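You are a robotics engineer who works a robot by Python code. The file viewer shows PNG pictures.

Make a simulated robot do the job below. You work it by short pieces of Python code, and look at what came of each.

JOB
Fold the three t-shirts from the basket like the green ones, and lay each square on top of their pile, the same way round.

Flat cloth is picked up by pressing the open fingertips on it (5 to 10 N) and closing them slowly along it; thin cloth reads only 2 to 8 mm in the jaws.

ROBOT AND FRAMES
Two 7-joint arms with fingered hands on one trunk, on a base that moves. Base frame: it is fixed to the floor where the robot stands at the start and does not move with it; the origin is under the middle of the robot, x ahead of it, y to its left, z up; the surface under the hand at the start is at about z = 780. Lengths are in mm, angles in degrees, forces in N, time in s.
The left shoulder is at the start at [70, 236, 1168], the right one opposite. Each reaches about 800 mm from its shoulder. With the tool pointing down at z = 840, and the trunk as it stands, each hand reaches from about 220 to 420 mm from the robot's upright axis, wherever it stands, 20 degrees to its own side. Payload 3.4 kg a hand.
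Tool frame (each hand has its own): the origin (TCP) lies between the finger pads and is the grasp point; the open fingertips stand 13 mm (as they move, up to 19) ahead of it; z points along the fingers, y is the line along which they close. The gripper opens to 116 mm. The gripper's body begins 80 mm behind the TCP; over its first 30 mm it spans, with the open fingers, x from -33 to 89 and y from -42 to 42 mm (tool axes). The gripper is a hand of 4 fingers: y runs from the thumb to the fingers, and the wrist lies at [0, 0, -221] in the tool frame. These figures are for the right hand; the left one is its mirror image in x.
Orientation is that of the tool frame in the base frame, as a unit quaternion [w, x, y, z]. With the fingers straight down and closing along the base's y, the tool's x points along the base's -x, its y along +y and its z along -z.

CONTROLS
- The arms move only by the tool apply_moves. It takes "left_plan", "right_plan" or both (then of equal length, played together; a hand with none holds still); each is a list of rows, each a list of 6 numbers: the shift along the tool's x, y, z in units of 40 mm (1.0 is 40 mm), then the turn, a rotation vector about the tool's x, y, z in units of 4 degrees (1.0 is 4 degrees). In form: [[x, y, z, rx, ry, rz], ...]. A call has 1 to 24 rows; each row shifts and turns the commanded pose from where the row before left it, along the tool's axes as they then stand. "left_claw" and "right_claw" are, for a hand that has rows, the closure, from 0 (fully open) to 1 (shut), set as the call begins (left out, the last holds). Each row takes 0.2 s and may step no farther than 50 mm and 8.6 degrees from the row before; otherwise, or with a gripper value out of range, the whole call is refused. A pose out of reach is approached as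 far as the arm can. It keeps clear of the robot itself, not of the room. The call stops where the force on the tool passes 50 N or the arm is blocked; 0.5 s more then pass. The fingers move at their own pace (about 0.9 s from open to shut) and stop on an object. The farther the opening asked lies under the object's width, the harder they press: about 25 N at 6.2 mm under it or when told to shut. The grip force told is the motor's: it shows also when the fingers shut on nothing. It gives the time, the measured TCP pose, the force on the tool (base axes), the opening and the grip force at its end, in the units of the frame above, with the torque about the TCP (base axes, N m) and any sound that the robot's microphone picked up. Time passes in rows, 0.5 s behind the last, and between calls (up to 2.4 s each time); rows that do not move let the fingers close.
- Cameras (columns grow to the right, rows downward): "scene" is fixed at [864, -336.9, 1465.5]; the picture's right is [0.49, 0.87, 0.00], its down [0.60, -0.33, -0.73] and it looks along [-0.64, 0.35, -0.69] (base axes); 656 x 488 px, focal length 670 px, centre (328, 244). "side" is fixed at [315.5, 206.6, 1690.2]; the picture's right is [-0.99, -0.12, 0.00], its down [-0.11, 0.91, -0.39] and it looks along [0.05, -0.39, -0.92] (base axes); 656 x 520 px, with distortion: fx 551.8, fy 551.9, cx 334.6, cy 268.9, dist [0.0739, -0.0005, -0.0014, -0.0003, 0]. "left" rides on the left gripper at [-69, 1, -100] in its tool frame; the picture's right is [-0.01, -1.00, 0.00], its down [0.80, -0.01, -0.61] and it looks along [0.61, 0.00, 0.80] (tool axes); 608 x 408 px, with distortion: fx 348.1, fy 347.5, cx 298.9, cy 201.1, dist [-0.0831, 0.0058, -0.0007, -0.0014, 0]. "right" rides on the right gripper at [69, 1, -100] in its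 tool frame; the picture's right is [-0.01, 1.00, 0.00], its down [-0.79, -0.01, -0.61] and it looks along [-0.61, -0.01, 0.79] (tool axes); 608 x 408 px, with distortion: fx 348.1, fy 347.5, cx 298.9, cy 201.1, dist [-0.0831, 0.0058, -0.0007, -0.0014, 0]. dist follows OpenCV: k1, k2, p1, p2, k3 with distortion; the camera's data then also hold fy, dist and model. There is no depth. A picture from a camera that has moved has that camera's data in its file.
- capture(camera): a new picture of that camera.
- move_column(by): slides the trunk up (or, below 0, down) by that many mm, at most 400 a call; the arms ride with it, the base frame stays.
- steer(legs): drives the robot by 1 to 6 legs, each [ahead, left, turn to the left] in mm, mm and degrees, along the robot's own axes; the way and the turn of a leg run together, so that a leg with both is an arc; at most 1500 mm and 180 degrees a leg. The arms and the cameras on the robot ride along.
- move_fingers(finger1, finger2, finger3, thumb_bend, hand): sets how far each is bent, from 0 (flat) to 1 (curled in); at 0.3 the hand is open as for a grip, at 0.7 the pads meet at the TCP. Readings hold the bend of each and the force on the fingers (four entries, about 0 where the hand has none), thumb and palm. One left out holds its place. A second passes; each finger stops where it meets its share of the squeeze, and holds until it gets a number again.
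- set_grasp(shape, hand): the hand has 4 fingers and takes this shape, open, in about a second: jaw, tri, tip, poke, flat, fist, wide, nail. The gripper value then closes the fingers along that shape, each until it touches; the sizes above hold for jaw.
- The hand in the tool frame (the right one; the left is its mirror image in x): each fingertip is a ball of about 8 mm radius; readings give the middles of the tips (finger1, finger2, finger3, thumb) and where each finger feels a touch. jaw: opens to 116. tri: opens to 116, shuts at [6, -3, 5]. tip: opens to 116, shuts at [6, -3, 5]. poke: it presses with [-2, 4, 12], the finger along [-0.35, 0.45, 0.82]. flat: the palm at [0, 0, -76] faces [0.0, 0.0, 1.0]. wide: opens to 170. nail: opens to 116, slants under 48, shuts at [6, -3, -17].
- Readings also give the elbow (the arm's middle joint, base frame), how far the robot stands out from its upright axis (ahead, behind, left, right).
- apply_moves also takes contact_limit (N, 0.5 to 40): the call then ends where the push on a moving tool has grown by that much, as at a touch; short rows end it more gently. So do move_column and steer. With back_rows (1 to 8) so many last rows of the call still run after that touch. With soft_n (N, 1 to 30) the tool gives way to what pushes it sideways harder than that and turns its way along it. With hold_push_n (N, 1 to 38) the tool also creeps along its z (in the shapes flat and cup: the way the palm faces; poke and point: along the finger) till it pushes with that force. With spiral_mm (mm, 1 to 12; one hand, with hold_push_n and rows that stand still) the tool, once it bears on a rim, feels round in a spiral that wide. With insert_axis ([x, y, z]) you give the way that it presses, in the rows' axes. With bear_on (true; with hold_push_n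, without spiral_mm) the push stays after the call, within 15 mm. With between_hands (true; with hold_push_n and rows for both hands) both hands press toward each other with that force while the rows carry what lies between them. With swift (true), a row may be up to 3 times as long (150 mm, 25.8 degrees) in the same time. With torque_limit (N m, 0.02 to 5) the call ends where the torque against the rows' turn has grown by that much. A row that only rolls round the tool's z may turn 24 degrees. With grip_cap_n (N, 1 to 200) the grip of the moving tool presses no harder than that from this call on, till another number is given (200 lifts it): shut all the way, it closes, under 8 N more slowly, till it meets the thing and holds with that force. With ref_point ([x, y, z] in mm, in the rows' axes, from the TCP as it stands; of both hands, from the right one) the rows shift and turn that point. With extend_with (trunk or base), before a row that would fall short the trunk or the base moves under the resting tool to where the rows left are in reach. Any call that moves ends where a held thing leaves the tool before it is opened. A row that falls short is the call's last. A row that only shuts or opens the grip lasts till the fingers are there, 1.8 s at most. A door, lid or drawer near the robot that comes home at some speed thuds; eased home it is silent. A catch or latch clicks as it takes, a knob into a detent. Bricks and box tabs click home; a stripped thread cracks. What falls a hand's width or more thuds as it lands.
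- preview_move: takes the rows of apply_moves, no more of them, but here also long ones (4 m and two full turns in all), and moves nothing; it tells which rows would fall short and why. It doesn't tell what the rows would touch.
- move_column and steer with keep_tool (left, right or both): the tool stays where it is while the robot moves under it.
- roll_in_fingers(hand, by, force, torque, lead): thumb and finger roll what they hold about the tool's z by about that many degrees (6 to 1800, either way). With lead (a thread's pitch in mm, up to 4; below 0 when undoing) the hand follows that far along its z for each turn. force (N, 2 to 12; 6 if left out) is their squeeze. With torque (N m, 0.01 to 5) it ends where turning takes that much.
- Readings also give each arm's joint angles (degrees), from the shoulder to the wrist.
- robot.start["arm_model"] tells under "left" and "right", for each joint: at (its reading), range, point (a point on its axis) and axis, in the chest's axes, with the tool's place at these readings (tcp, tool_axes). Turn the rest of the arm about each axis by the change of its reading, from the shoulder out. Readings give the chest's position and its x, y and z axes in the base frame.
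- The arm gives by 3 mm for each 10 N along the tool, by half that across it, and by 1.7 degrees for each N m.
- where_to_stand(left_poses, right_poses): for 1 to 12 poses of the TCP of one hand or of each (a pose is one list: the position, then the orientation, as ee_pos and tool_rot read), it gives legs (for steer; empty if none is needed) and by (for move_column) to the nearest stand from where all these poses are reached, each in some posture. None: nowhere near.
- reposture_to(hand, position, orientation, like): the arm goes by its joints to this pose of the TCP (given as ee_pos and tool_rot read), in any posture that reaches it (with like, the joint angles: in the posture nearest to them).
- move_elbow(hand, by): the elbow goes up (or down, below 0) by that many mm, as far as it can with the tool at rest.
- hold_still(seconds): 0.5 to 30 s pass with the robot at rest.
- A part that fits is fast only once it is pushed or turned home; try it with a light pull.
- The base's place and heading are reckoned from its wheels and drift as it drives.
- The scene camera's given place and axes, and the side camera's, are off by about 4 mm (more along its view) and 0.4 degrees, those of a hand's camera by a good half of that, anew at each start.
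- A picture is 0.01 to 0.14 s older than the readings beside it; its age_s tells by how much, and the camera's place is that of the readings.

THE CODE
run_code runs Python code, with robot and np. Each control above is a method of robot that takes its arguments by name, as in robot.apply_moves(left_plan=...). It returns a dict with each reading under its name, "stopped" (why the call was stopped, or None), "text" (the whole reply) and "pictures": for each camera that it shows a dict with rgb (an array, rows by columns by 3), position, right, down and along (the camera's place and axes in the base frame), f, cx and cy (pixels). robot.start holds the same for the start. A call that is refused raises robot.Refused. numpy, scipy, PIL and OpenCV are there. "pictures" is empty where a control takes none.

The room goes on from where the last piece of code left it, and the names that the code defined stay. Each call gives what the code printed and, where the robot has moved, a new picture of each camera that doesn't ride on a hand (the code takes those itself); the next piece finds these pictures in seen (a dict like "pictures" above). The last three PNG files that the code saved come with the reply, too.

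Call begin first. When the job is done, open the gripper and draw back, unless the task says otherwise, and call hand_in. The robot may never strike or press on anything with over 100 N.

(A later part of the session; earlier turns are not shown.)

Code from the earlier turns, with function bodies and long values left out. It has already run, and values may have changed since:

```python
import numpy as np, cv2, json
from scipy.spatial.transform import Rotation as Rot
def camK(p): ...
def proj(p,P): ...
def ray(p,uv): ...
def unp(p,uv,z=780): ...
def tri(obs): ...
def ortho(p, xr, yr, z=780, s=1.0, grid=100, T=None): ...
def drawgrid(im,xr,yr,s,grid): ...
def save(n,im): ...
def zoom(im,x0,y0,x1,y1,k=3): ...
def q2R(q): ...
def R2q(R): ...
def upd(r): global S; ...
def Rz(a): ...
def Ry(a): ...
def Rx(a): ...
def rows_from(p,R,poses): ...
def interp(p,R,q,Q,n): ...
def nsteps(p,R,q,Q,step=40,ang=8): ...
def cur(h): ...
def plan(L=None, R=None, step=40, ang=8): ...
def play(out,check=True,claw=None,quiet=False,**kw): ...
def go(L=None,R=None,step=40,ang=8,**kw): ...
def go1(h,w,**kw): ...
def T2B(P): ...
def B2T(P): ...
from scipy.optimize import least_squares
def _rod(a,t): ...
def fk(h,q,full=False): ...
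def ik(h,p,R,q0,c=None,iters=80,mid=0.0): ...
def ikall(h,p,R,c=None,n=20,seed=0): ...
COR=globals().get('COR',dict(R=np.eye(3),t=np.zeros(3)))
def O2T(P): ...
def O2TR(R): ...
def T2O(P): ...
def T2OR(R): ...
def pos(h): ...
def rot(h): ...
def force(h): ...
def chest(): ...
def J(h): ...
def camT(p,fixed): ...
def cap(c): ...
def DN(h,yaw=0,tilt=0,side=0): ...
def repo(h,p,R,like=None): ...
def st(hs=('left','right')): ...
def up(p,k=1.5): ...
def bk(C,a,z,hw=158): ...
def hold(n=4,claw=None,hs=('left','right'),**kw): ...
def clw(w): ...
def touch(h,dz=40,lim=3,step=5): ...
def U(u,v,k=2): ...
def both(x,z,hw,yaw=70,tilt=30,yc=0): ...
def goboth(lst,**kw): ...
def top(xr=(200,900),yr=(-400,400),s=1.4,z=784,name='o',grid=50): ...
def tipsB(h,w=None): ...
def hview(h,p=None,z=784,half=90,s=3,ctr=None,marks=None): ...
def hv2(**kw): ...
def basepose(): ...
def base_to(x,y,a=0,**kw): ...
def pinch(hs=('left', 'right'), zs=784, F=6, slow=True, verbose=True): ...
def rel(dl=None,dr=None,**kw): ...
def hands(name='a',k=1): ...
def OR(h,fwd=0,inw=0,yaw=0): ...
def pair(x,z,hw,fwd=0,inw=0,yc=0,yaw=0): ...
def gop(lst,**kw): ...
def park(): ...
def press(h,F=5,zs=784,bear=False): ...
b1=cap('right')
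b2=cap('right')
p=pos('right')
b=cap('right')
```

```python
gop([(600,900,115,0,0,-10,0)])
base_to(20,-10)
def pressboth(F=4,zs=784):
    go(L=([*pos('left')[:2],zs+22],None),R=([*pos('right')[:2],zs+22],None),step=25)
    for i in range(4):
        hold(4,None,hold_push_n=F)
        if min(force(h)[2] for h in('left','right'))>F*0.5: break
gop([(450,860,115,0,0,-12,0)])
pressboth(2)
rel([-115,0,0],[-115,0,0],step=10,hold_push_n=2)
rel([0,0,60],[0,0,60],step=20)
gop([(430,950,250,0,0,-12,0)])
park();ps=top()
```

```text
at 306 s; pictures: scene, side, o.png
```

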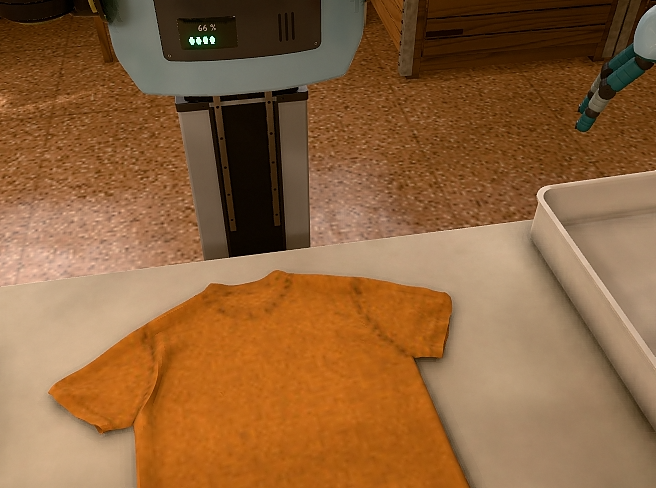

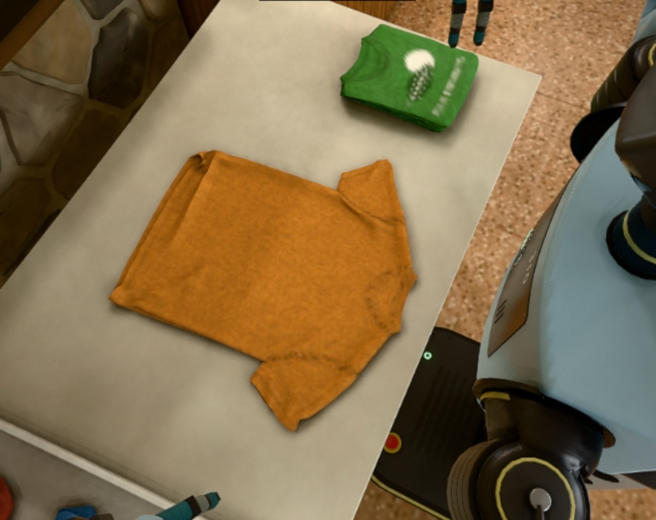

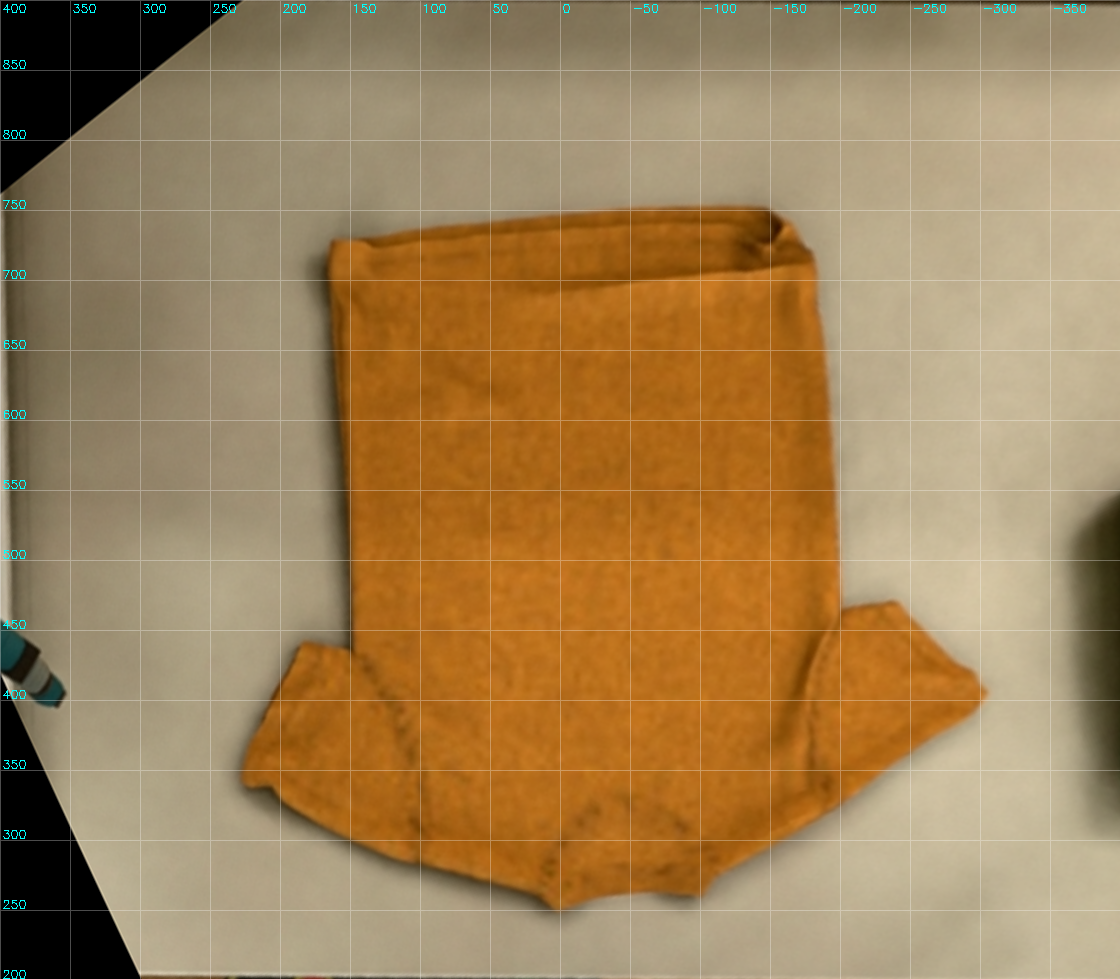

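```python
base_to(140,-30)
go(R=[([600,-280,960],DN('right',60,0)),([720,-175,860],DN('right',90,10))])
b=cap('right');save('a',up(b,1.8))
go(R=[([720,-120,880],DN('right',10,0))])
b2=cap('right');save('b',up(b2,1.8));st()
```

```text
left p [ 477.2  400.5 1062.1] z [0.0, -0.0, -1.0] y [-0.5, -0.86, -0.0] F [ 0.6  0.7 -0.2] w 116.2 gf 0.0 J [92, 97, -71, 119, 100, -108, -97]
right p [ 720.3 -118.7  881.2] z [-0.0, 0.0, -1.0] y [-0.17, 0.98, 0.0] F [-0.3  0.1  0.1] w 115.9 gf 0.1 J [79, 15, -84, 58, 80, -86, -57]
t 313.3 base [137.4 -26.3] 0.5 chest [ 142.1  -25.1 1175.2] stopped None
at 313 s; pictures: scene, side, a.png, b.png
```

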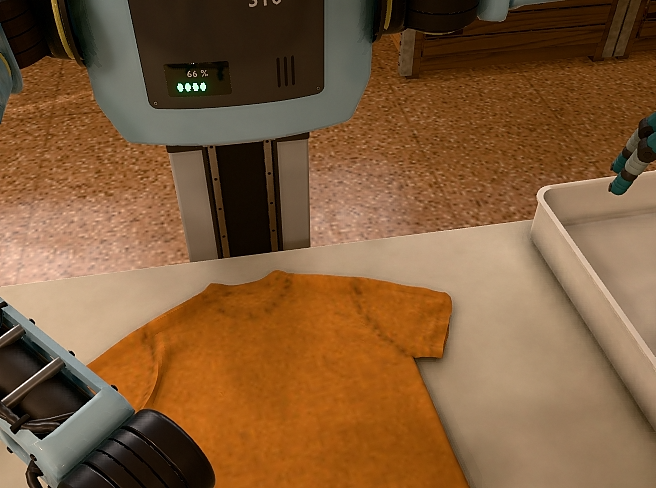

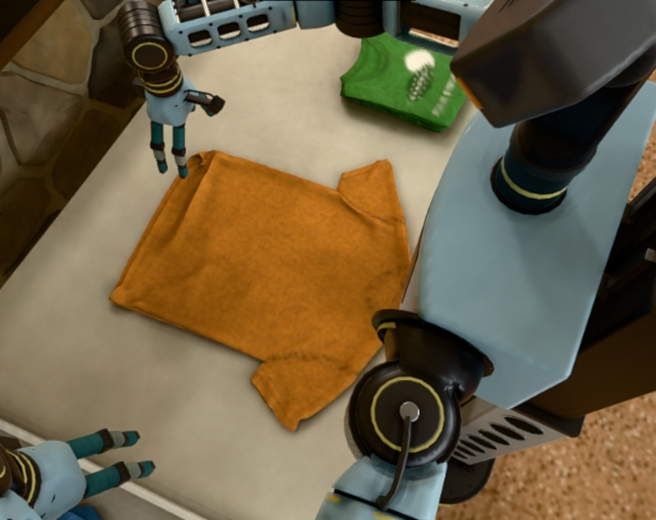

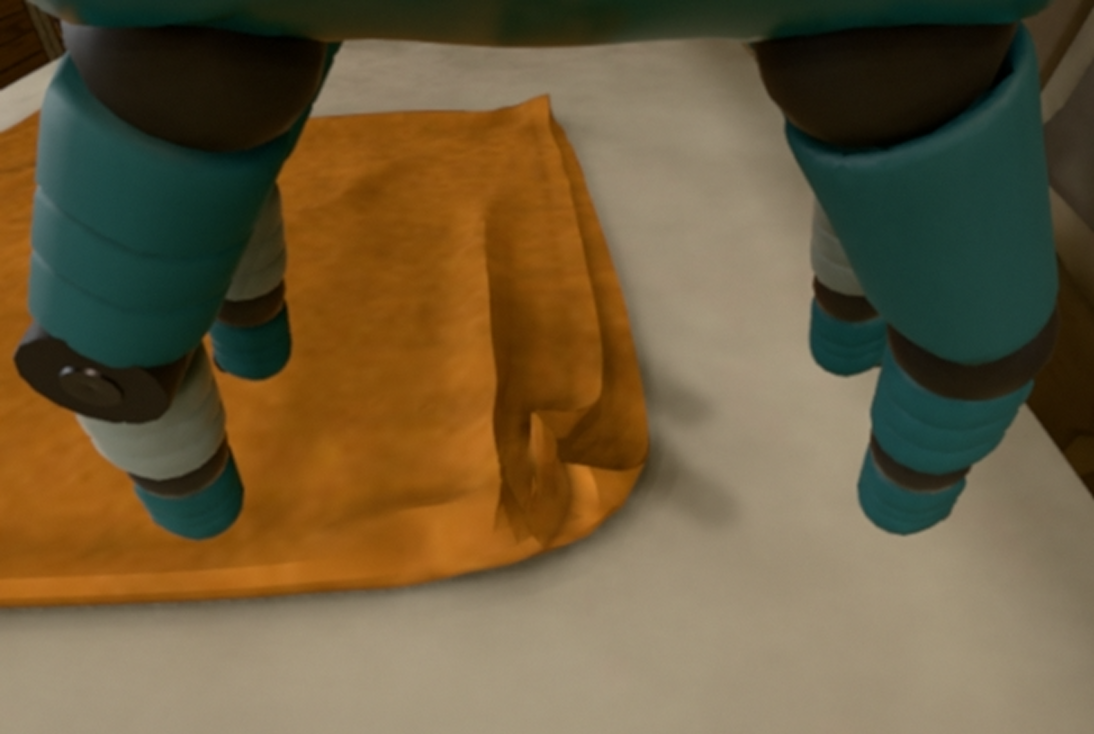

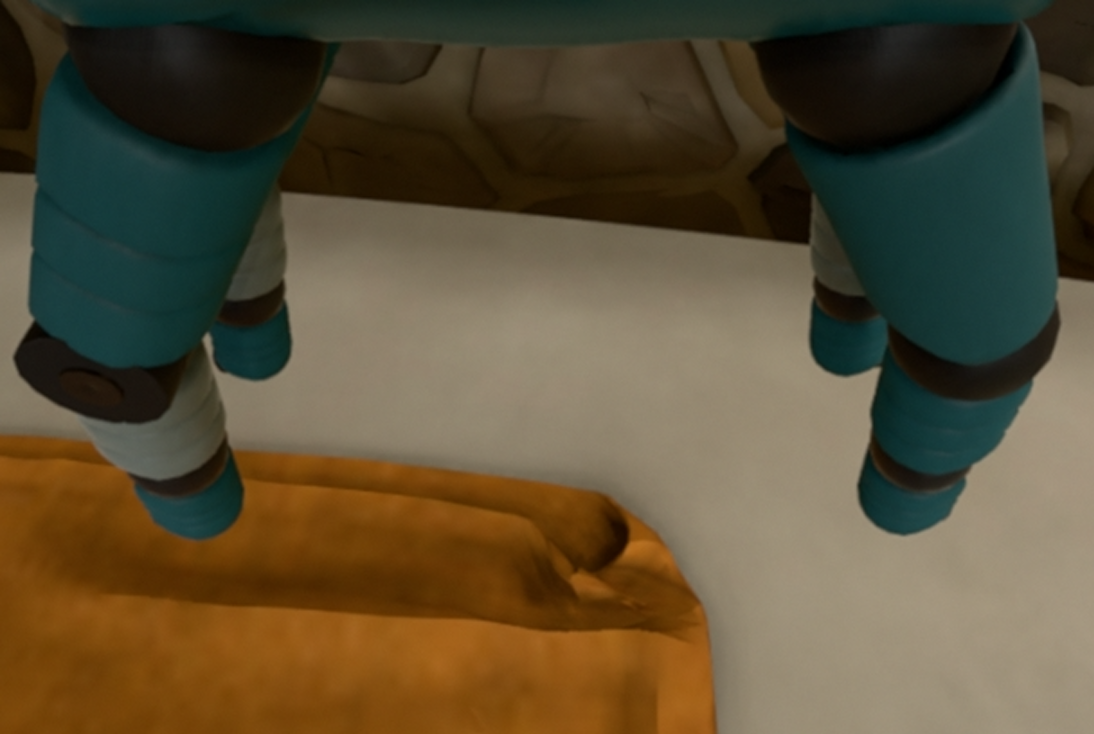

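```python
def brush(h,p0,p1,F=1.5,R=None,zs=786,lift=50):
    p0=np.array([*p0,zs+45.]);p1=np.array([*p1,0.])
    go1(h,(p0,R),claw=1.0)
    go1(h,([p0[0],p0[1],zs+17],R),step=15)
    hold(3,None,hs=[h],hold_push_n=F)
    p=pos(h)
    go1(h,([p1[0],p1[1],p[2]],None),step=8,hold_push_n=F)
    z=pos(h)[2]
    go1(h,(pos(h)+[0,0,lift],None),step=20)
    return round(p[2],1),round(z,1)
go(L=[([560,150,950],DN('left',-70)),([570,-20,860],DN('left',-70))],claw=1.0)
press('left',6,bear=True)
print(brush('right',(715,-100),(785,-200),R=DN('right',30,0)))
go(R=[([720,-175,860],DN('right',90,10))],claw=0)
b=cap('right');save('a',up(b,1.8))
```

```text
PREVIEW: ['right hand would fall short: row 13, 14, 15, 16 (row 13: the arm is stretched; short by 4.0 mm and 0.0 degrees; the last pose is in reach with the trunk moved by -100.0 mm; with extend_with the robot looks for a place from which the rows are in reach)']
Traceback (most recent call last):
  File "code49", line 14, in <module>
    print(brush('right',(715,-100),(785,-200),R=DN('right',30,0)))
          ~~~~~^^^^^^^^^^^^^^^^^^^^^^^^^^^^^^^^^^^^^^^^^^^^^^^^^^
  File "code49", line 8, in brush
    go1(h,([p1[0],p1[1],p[2]],None),step=8,hold_push_n=F)
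    ~~~^^^^^^^^^^^^^^^^^^^^^^^^^^^^^^^^^^^^^^^^^^^^^^^^^^
RuntimeError: would fall short
at 324 s; pictures: scene, side
```

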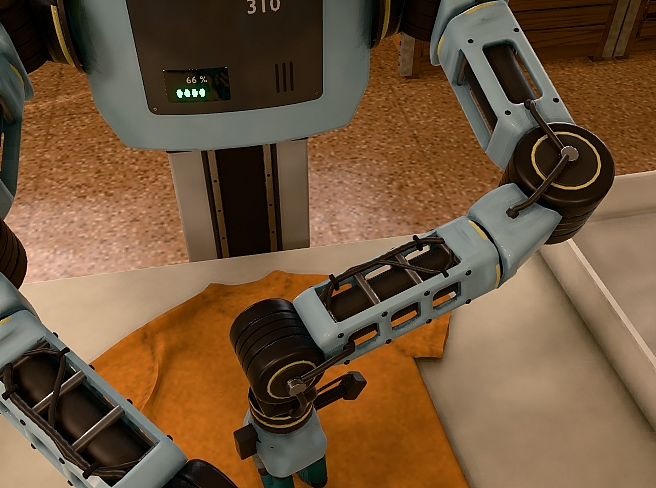

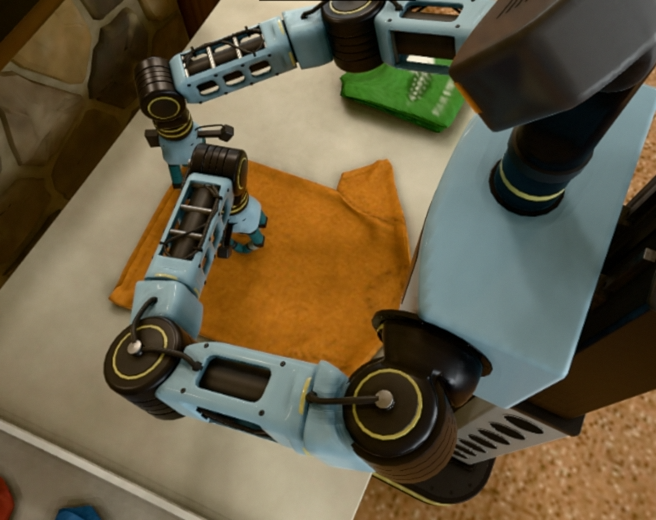

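```python
p=pos('right')
go(R=([785,-195,p[2]],Ry(-14)@DN('right',30,0)),step=8,hold_push_n=1.5)
rel(None,[0,0,50],step=20)
go(R=[([720,-175,860],DN('right',90,10))],claw=0)
b=cap('right');save('a',up(b,1.8))
```

```text
at 332 s; pictures: scene, side, a.png
```

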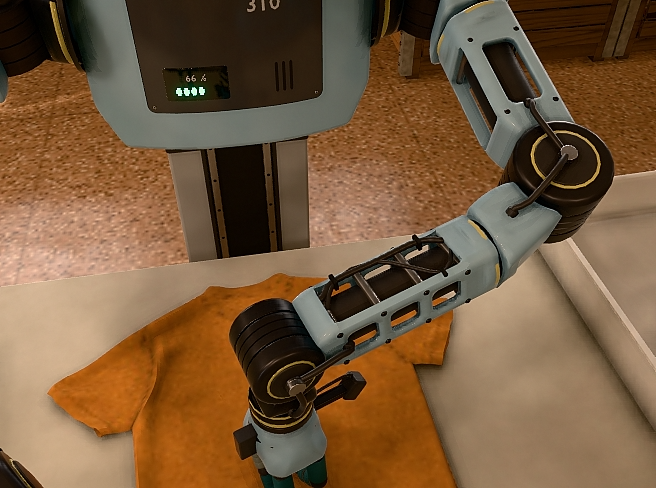

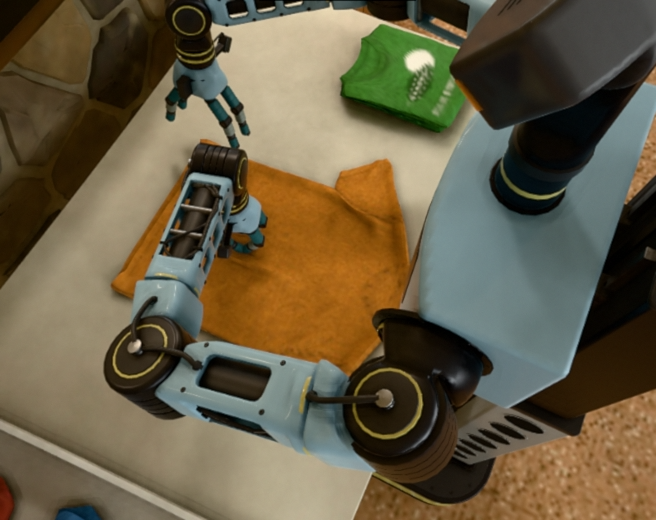

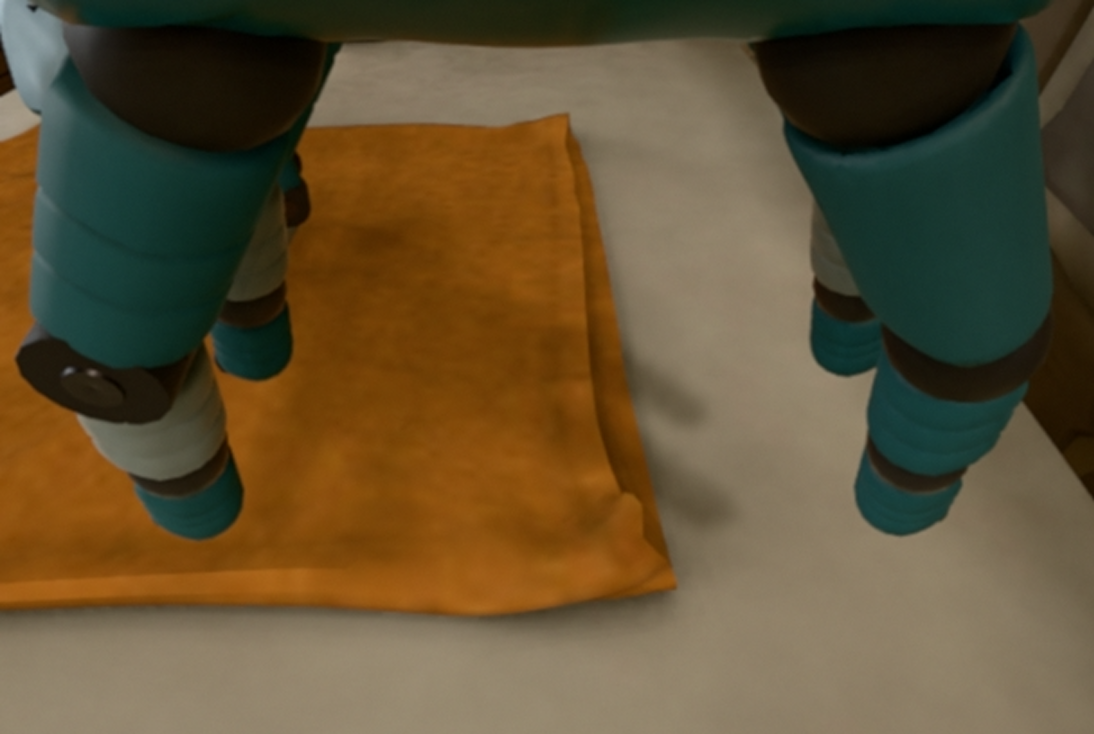

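```python
vis = r'''
from scipy import ndimage as ndi
def cmask(rgb,col):
    f=cv2.GaussianBlur(rgb,(0,0),0.7).astype(float)+1
    r,g,b=f[...,0],f[...,1],f[...,2]
    if col=='orange': m=(b/r<0.42)&(g/r>0.35)&(g/r<0.78)&(r>60)
    elif col=='red': m=(g/r<0.55)&(b/r<0.55)&(r>50)&((g-b)/r<0.15)
    elif col=='blue': m=(b/r>1.25)&(b/g>1.12)
    elif col=='green': m=(g/r>1.2)&(g/b>1.6)
    m=ndi.binary_opening(m,iterations=1)
    return m
def biggest(m):
    l,n=ndi.label(m)
    if n==0: return m
    return ndi.binary_fill_holes(l==1+np.argmax(ndi.sum(m,l,range(1,n+1))))
_v=np.zeros((408,608),np.uint8)
cv2.fillPoly(_v,[np.array([(195,35),(410,35),(440,130),(440,215),(465,310),(600,310),(600,400),(8,400),(8,310),(145,310),(172,215),(170,130)])],1)
VALID=_v[::-1,::-1].astype(bool)
def handpts(p,col,z=783):
    m=cmask(p['rgb'],col)
    m=ndi.binary_closing(m,iterations=1)
    e=m&~ndi.binary_erosion(m)&ndi.binary_erosion(VALID,iterations=2)
    v,u=np.nonzero(e)
    return unp(p,np.c_[u,v].astype(float),z) if len(u) else np.zeros((0,3))
def sidemask(ps,col,z=783,xr=(200,900),yr=(-650,400)):
    return biggest(cmask(ortho(ps,xr,yr,z=z,s=1,grid=0),col)),xr,yr
def register(hp,ps,col,apply=True,z=783):
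    m,xr,yr=sidemask(ps,col,z)
    D=ndi.distance_transform_edt(~m)-ndi.distance_transform_edt(m)
    P=np.vstack([handpts(p,col,z) for p in hp]); c=P.mean(0)
    def f(x):
        Q=(P-c)@Rz(x[2]).T+c+[x[0],x[1],0]
        return np.r_[ndi.map_coordinates(D,[xr[1]-Q[:,0],yr[1]-Q[:,1]],order=1,mode='nearest')-x[3],x[2]*4]
    o=least_squares(f,[0,0,0,0],loss='soft_l1',f_scale=2)
    x=o.x;print('reg',np.round(x,2).tolist(),'n',len(P),'med',round(float(np.median(np.abs(o.fun))),2))
    if apply:
        R=Rz(x[2]);COR['t']=R@(COR['t']-c)+c+[x[0],x[1],0];COR['R']=R@COR['R']
    return x
'''
open('vis.py','w').write(vis);exec(vis)
rel([0,0,60],None,step=20)
go(L=([560,200,1000],DN('left',-60,0)),R=([600,-250,1000],DN('right',60,0)),claw=0)
base_to(50,-20)
go(L=([430,150,1030],DN('left',-60,-15)),R=([450,-200,1030],DN('right',60,-15)))
a,b=hands()
park();ps=top()
register([a],ps,'orange',False);register([b],ps,'orange',False);register([a,b],ps,'orange')
```

```text
reg [2.39, -9.15, -0.79, -0.56] n 437 med 0.77
reg [0.85, -14.2, -0.72, 0.84] n 476 med 0.61
reg [1.37, -10.79, -0.71, -1.46] n 913 med 0.72
at 340 s; pictures: scene, side, a.png, o.png
```

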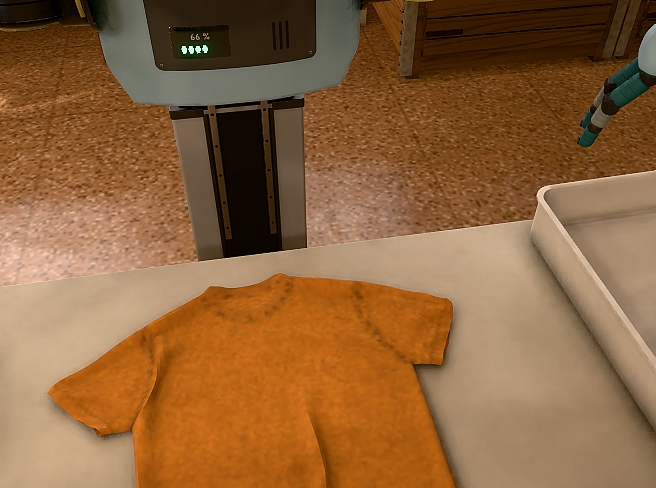

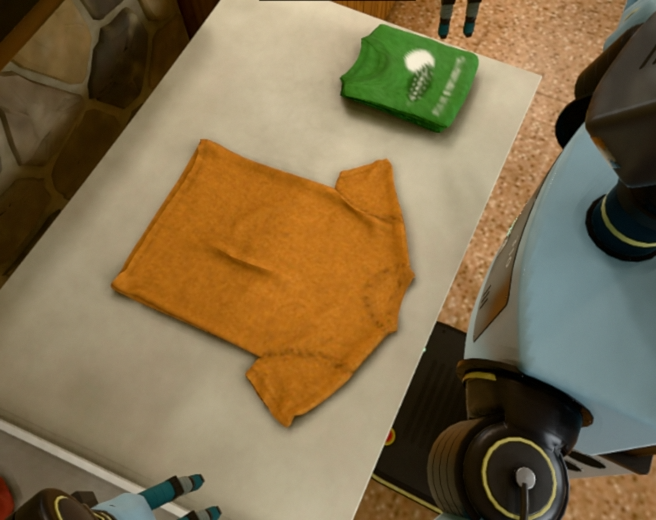

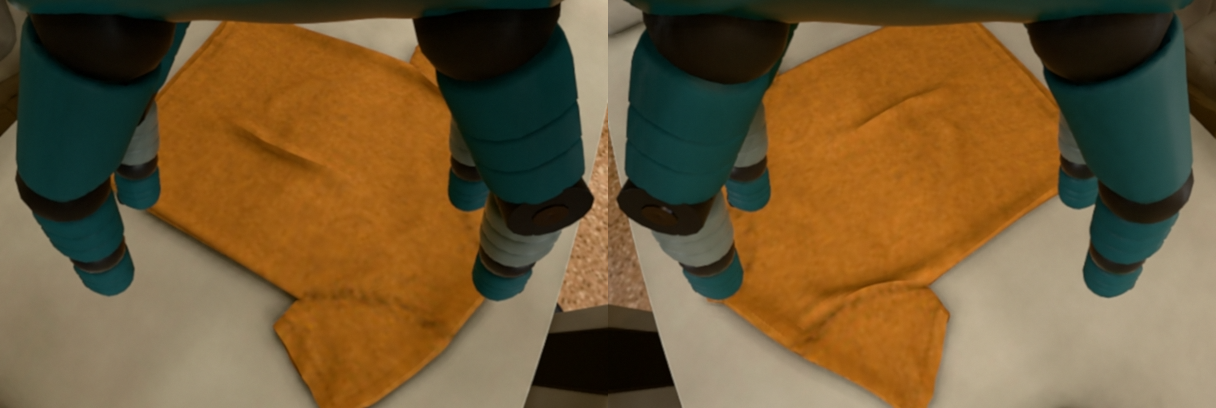

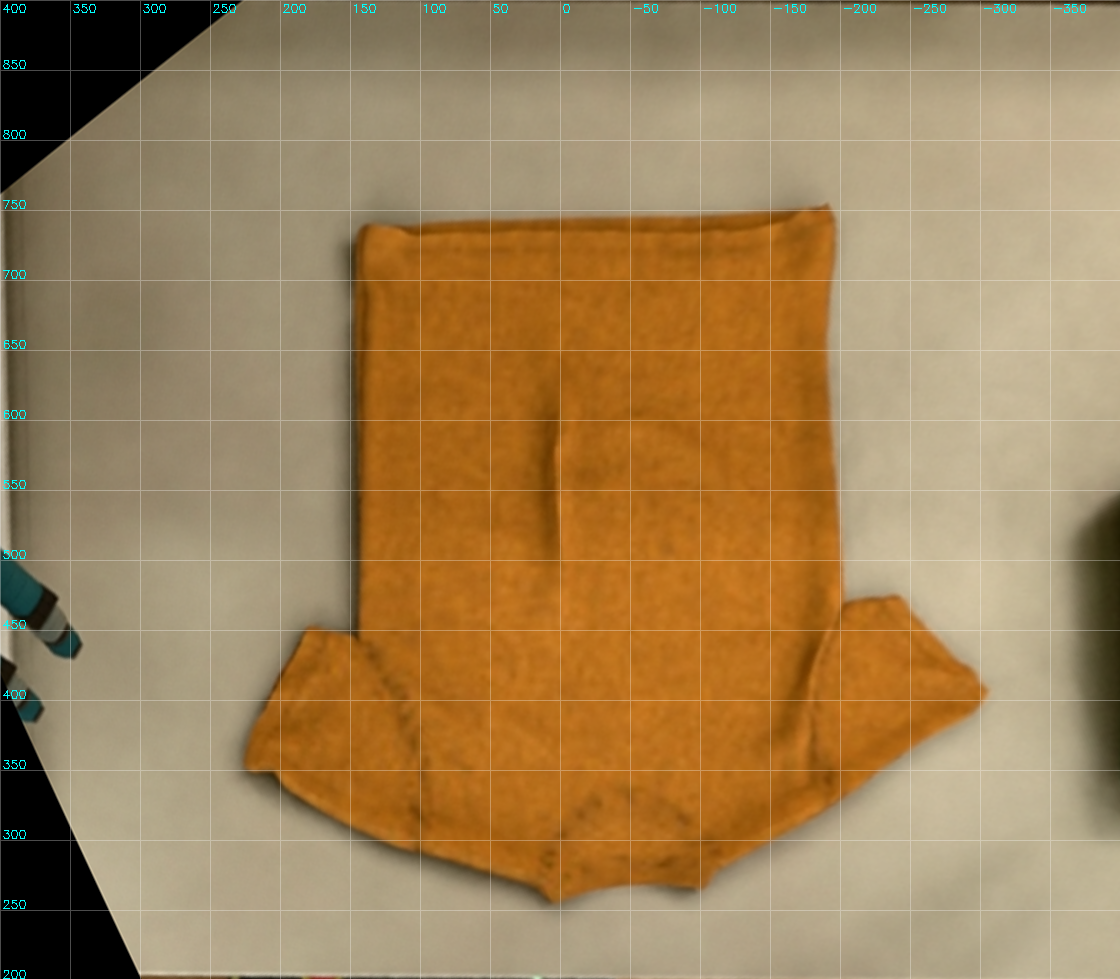

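```python
go(L=[([520,250,960],DN('left',-60)),([590,95,850],DN('left',-70))],R=[([450,-250,960],DN('right',60)),([315,-110,850],DN('right',80))],claw=1.0)
pressboth(2)
rel([0,14,0],[-6,8,0],step=3,hold_push_n=2)
rel([0,0,60],[0,0,60],step=20)
go(L=([520,250,960],DN('left',-60)),R=([450,-250,960],DN('right',60)))
park();ps=top()
```

```text
off left 6.5
at 355 s; pictures: scene, side, o.png
```

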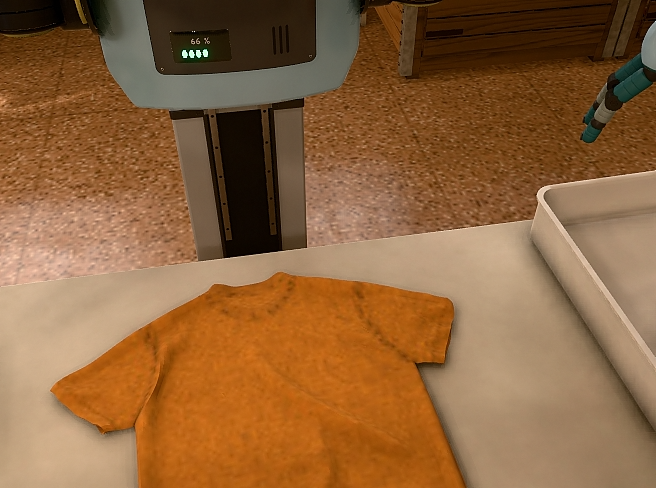

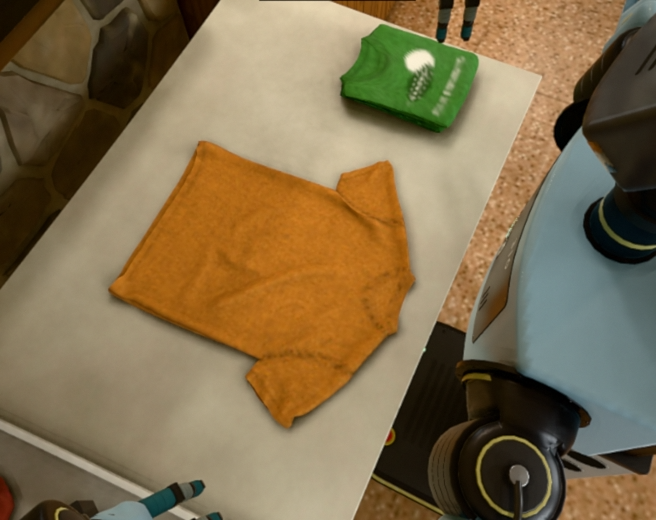

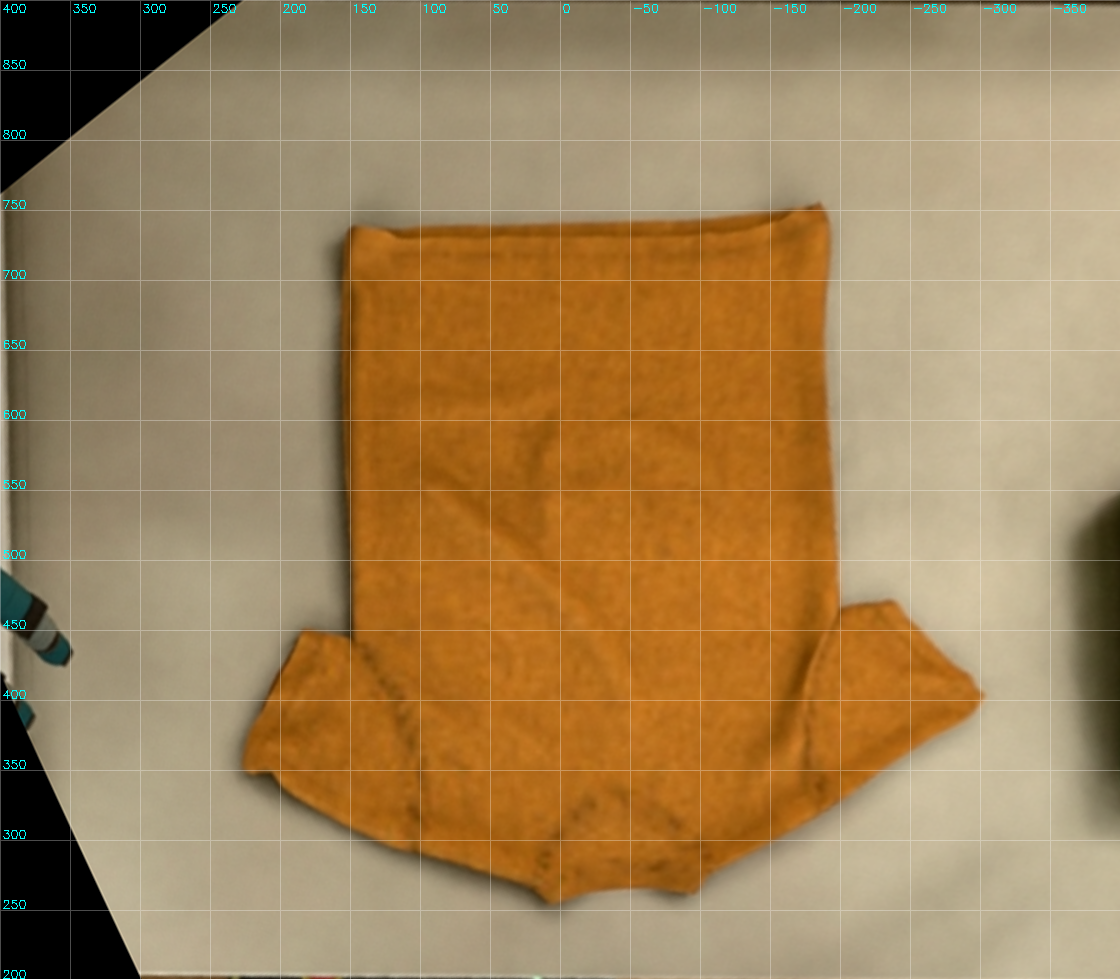

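```python
fo = r'''
def axrot(axis,a): return Rot.from_rotvec(np.radians(a)*np.asarray(axis,float)/np.linalg.norm(axis)).as_matrix()
def foldpath(h,g,yaw,A,d,zend=806,tilt=28,inset=-3,n=12,hfac=0.8,z0=796,pre=None):
    # g: TCP xy at the pinch; fold line through A with direction angle d (deg); hand yaw mirrored, wrist leads at the end
    u=Rz(d)@[1,0,0];v=Rz(d)@[0,1,0];g=np.array([g[0],g[1],0.]);A=np.array([A[0],A[1],0.])
    s=(g-A)@v; foot=g-s*v; r=abs(s); sg=np.sign(s)
    # ridge direction = tool x = yaw ; mirrored about the fold line
    rel_=((yaw-d+90)%180)-90
    out=[]
    for t in np.linspace(0,1,n+1)[1:]:
        a=np.pi*t
        lat=r*np.cos(a)*(1-0.12*np.sin(a))-inset*t
        z=z0+(zend-z0)*t+hfac*r*np.sin(a)
        R=axrot(u,sg*tilt*min(1,t*1.15))@DN(h,yaw-2*rel_*t)
        if pre is not None: R=pre@R
        out.append((foot+sg*lat*v+[0,0,z],R))
    return out
def segbox(a,b,lo,hi):
    t=np.linspace(0,1,12)[:,None];P=a+(b-a)*t
    return np.linalg.norm(np.maximum(0,np.maximum(lo-P,P-hi)),axis=1).min()
def segseg(a,b,c,d):
    t=np.linspace(0,1,10)[:,None];P=a+(b-a)*t;Q=c+(d-c)*t
    return np.linalg.norm(P[:,None]-Q[None],axis=2).min()
def geo(h,p,R,c):
    # analytic arm with level elbow pointing outward
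    cp,cR=c;sg=1 if h=='left' else -1
    sh=np.array([67,236*sg,0.]);w=cR.T@(np.asarray(p)-221*R[:,2]-cp)
    D=np.linalg.norm(w-sh);e=(w-sh)/D
    a=(275**2-305**2+D*D)/(2*D);hh=np.sqrt(max(0,275**2-a*a))
    o=np.cross([0,0,1],e)*sg;o/=np.linalg.norm(o)
    el=sh+a*e+hh*o
    lo=np.array([-100,-165,-168]);hi=np.array([135,165,90])
    cl=min(segbox(el,w,lo,hi)-50,segbox(w,cR.T@(np.asarray(p)-cp),lo,hi)-50,segbox(sh+(el-sh)*0.4,el,lo,hi)-40)
    return min(572-D,D-215,cl),sh,el,w,cR.T@(np.asarray(p)-cp)
def score(W,c):
    m=1e9
    n=len(next(iter(W.values())))
    for i in range(n):
        G={h:geo(h,*W[h][i],c) for h in W}
        m=min(m,*[G[h][0] for h in G])
        if len(G)==2:
            l,r=G['left'],G['right']
            m=min(m,segseg(l[2],l[3],r[2],r[3])-110,segseg(l[3],l[4],r[2],r[3])-110,segseg(l[2],l[3],r[3],r[4])-110)
    return m
def beststand(W,xs=range(-60,161,20),ys=range(-260,261,20),As=range(-45,46,15),zs=(1168,),top=5):
    res=[]
    for z in zs:
      for a in As:
        for x in xs:
          for y in ys:
            c=(np.array([x,y,z],float),Rz(a))
            if score({h:[W[h][0]] for h in W},c)<0: continue
            res.append((round(score(W,c)),x,y,a,z))
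    return sorted(res,reverse=True)[:top]
'''
open('fo.py','w').write(fo);exec(fo)
O=np.array([260,-44,0.]);ax=3.2
def SF(u,v,z=0): return O+Rz(ax)@[u,v,z]
A=SF(0,-97)
gh=np.array([715,-191+20]);gc=np.array([430,-275])+18*np.array([-.7,.7])
for far,near in (('left','right'),('right','left')):
    W={far:[(np.r_[gh,796],DN(far,3))]+foldpath(far,gh,3,A,ax,n=4),near:[(np.r_[gc,796],DN(near,45))]+foldpath(near,gc,45,A,ax,n=4)}
    print(far,beststand(W,zs=(1120,1168)))
print(W)
```

```text
left [(4, 160, 140, -45, 1120), (1, 160, 140, -45, 1168), (1, 140, 140, -45, 1120), (-2, 160, 120, -45, 1120), (-2, 160, 60, -30, 1120)]
right [(-21, 160, -240, 30, 1120), (-33, 160, -240, 30, 1168), (-34, 140, -240, 30, 1120), (-37, 160, -260, 30, 1120), (-39, 160, -180, 15, 1120)]
{'right': [(array([ 715, -171,  796]), array([[-1. , -0.1,  0. ],
       [-0.1,  1. ,  0. ],
       [ 0. ,  0. , -1. ]])), (array([ 714. , -152.3,  829.7]), array([[-1. , -0.1,  0. ],
       [-0.1,  1. , -0.1],
       [-0. , -0.1, -1. ]])), (array([ 712. , -117.4,  845.2]), array([[-1. , -0.1,  0. ],
       [-0.1,  1. , -0.3],
       [ 0. , -0.3, -1. ]])), (array([710.1, -82.5, 834.7]), array([[-1. , -0.1,  0. ],
       [-0.1,  0.9, -0.4],
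       [ 0. , -0.4, -0.9]])), (array([709. , -63.8, 806. ]), array([[-1. , -0.1,  0. ],
       [-0.1,  0.9, -0.5],
       [ 0. , -0.5, -0.9]]))], 'left': [(array([ 417.4, -262.4,  796. ]), array([[ 0.7,  0.7,  0. ],
       [ 0.7, -0.7,  0. ],
       [ 0. ,  0. , -1. ]])), (array([ 414.9, -217.4,  872. ]), array([[ 0.9,  0.4,  0. ],
       [ 0.4, -0.9, -0.1],
       [-0. ,  0.1, -1. ]])), (array([ 410.2, -134.3,  904.9]), array([[ 1. ,  0.1,  0. ],
       [ 0.1, -1. , -0.3],
       [ 0. ,  0.3, -1. ]])), (array([405.6, -51.1, 877. ]), array([[ 1. , -0.3,  0. ],
       [-0.3, -0.9, -0.4],
       [ 0.1,  0.4, -0.9]])), (array([403.1,  -6.1, 806. ]), array([[ 0.8, -0.6,  0. ],
       [-0.5, -0.7, -0.5],
       [ 0.3,  0.3, -0.9]]))]}
at 355 s; pictures: none, as the robot has not moved
```

```python
gh=np.array([700,-192+20])
for tl in (28,18):
  for far,near in (('left','right'),('right','left')):
    Wf=foldpath(far,gh,3,A,ax,n=4,tilt=tl)
    Wf=[(p,Ry(-12*(i+1)/4)@R) for i,(p,R) in enumerate(Wf)]
    W={far:[(np.r_[gh,796],DN(far,3))]+Wf,near:[(np.r_[gc,796],DN(near,45))]+foldpath(near,gc,45,A,ax,n=4,tilt=tl)}
    print(tl,far,beststand(W,zs=(1120,),xs=range(100,161,20),As=range(-40,41,10),top=6))
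```

```text
28 left [(5, 160, 120, -40, 1120), (5, 160, 80, -30, 1120), (3, 140, 120, -40, 1120), (1, 160, 140, -40, 1120), (-1, 160, 20, -20, 1120), (-2, 160, 100, -40, 1120)]
28 right [(4, 160, -240, 30, 1120), (1, 160, -200, 20, 1120), (0, 160, -140, 10, 1120), (-1, 140, -240, 30, 1120), (-6, 160, -260, 30, 1120), (-11, 140, -200, 20, 1120)]
18 left [(16, 160, 120, -40, 1120), (12, 160, 60, -30, 1120), (11, 160, 100, -40, 1120), (9, 140, 100, -40, 1120), (6, 160, 20, -20, 1120), (6, 140, 60, -30, 1120)]
18 right [(12, 160, -220, 20, 1120), (11, 160, -260, 30, 1120), (9, 140, -260, 30, 1120), (7, 160, -160, 10, 1120), (7, 140, -160, 10, 1120), (5, 160, -200, 20, 1120)]
at 355 s; pictures: none, as the robot has not moved
```

```python
go(L=([480,200,1000],DN('left',0)),R=([480,-250,1000],DN('right',0)))
base_to(158,-165,10)
def trunk(z):
    d=z-chest()[0][2]
    if abs(d)>8: upd(robot.move_column(by=float(d)))
trunk(1120)
go(L=[([560,-60,930],DN('left',20)),([*gc,870],DN('left',45))],R=[([680,-260,930],DN('right',3)),([*gh,870],DN('right',3))],claw=clw(32))
hv2();st()
```

```text
left p [ 417.5 -263.   869.8] z [0.0, -0.0, -1.0] y [0.71, -0.71, 0.0] F [ 0.3  0.2 -0.2] w 32.0 gf 0.1 J [85, -16, -93, 99, 85, -89, 60]
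right p [ 700.5 -171.6  870.5] z [0.0, 0.0, -1.0] y [-0.05, 1.0, 0.0] F [-0.4  0.1  0.4] w 31.8 gf 0.1 J [88, 30, -92, 86, 88, -87, -27]
t 364.4 base [ 167.1 -152.2] 11.0 chest [ 171.9 -152.4 1120. ] stopped None
at 364 s; pictures: scene, side, h.png
```

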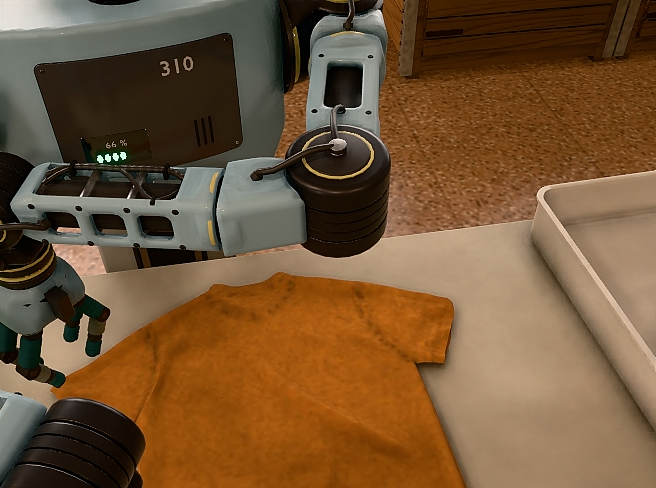

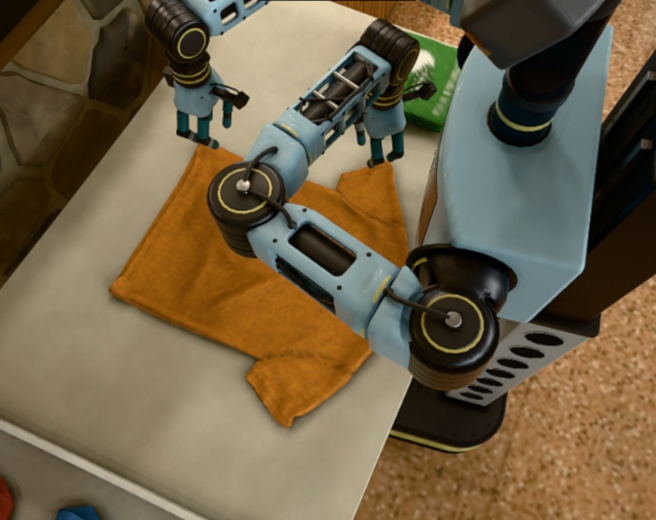

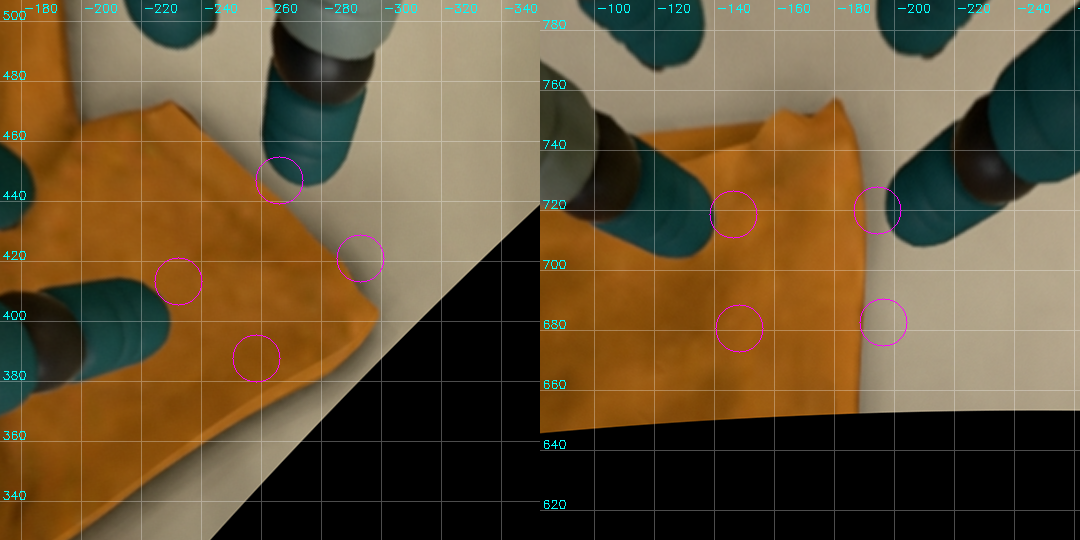

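```python
gc=np.array([415,-260.]);gh=np.array([705,-169.])
go(L=([*gc,830],None),R=([*gh,830],None))
pinch()
WL=foldpath('left',gc,45,A,ax,tilt=25,zend=806)
WR=foldpath('right',gh,3,A,ax,tilt=25,zend=806)
WR=[(p,Ry(-8*(i+1)/12)@R) for i,(p,R) in enumerate(WR)]
o=plan(WL,WR,step=30)
print(robot.preview_move(**{h+'_plan':rows_from(*cur(h),o[h]) for h in o})['text'][:400])
go(L=WL[:6],R=WR[:6],step=15)
hands();st()
```

```text
pressed {'left': (np.float64(794.4), np.float64(4.8)), 'right': (np.float64(794.7), np.float64(5.5))} {'left': 0.1, 'right': 0.0} closed {'left': (0.1, np.float64(796.8), np.float64(9.5)), 'right': (0.0, np.float64(797.1), np.float64(7.5))}
left hand would fall short: row 10, 11, 12, 13, 14 (row 10: joint 4 at its end (1 is at the shoulder); short by 9.0 mm and 2.0 degrees; the last pose is in reach with the trunk moved by 50.0 mm; with extend_with the robot looks for a place from which the rows are in reach)
left fingertips at the last pose, as now bent (base frame): [[360.0, -115.0, 795.0], [384.0, -143.0, 804.0], [397.0, -135.0, 7
left p [ 409.6 -132.7  899.3] z [0.01, -0.25, -0.97] y [0.06, -0.97, 0.25] F [-0.7 -0.   0. ] w 0.1 gf 25.0 J [85, 24, -88, 136, 83, -79, 16]
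right p [ 702.7 -117.8  838.6] z [0.08, -0.25, -0.96] y [-0.04, 0.97, -0.26] F [ 0.2 -1.1  0.7] w 0.0 gf 25.4 J [86, 8, -97, 68, 80, -94, -23]
t 375.6 base [ 167.1 -152.2] 11.0 chest [ 174.  -150.1 1119.7] stopped None
at 376 s; pictures: scene, side, a.png
```

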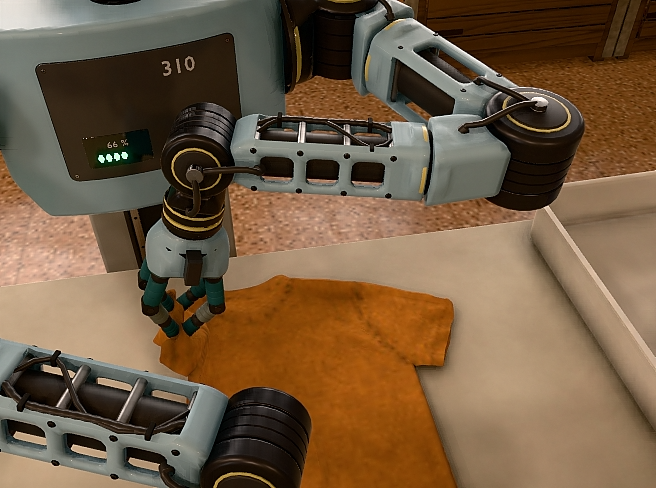

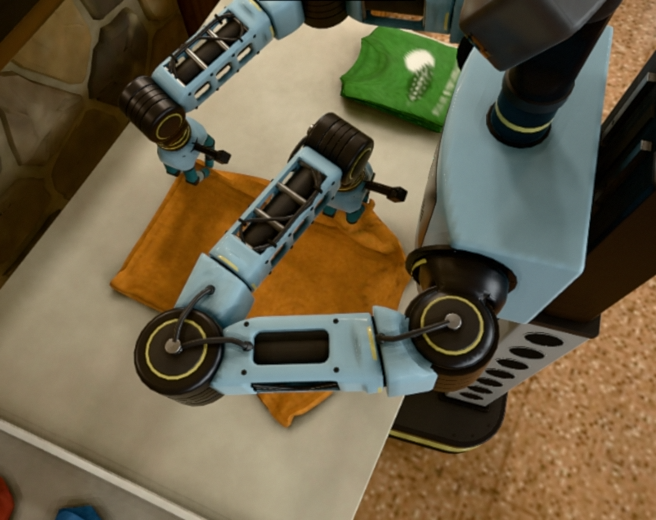

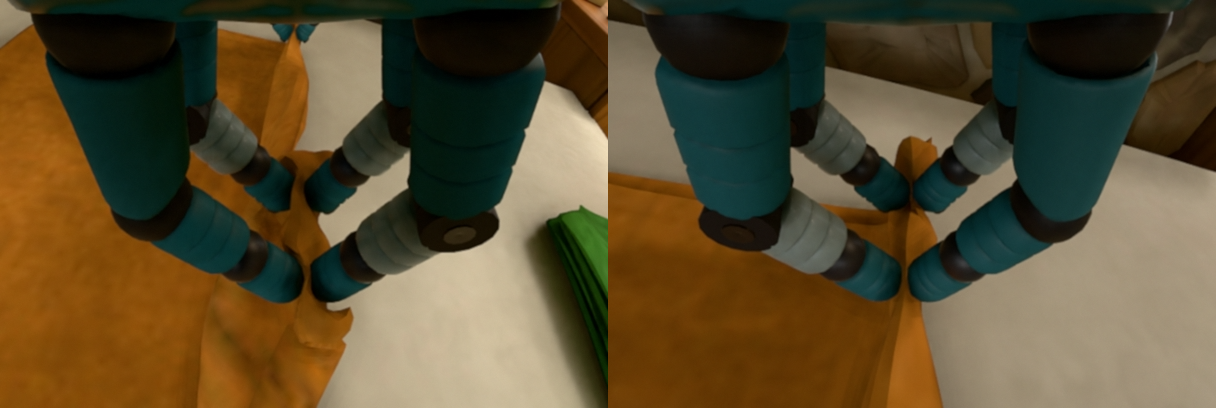

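```python
WL2=[(p,Ry(16*min(1,(i+1)/3))@R) for i,(p,R) in enumerate(WL[6:])]
go(L=WL2,R=WR[6:],step=15)
hands();st()
```

```text
left p [398.4  -9.2 806.2] z [-0.23, -0.42, -0.88] y [-0.52, -0.71, 0.48] F [-1.  -0.3  0.5] w 0.1 gf 25.2 J [67, 61, -92, 134, 91, -67, -67]
right p [700.6 -64.6 806.5] z [0.15, -0.42, -0.89] y [0.0, 0.9, -0.43] F [-1.1  0.6  0.4] w 0.0 gf 24.8 J [81, -16, -102, 37, 74, -96, -27]
t 379.5 base [ 167.1 -152.2] 11.0 chest [ 171.8 -149.3 1118.1] stopped None
at 380 s; pictures: scene, side, a.png
```

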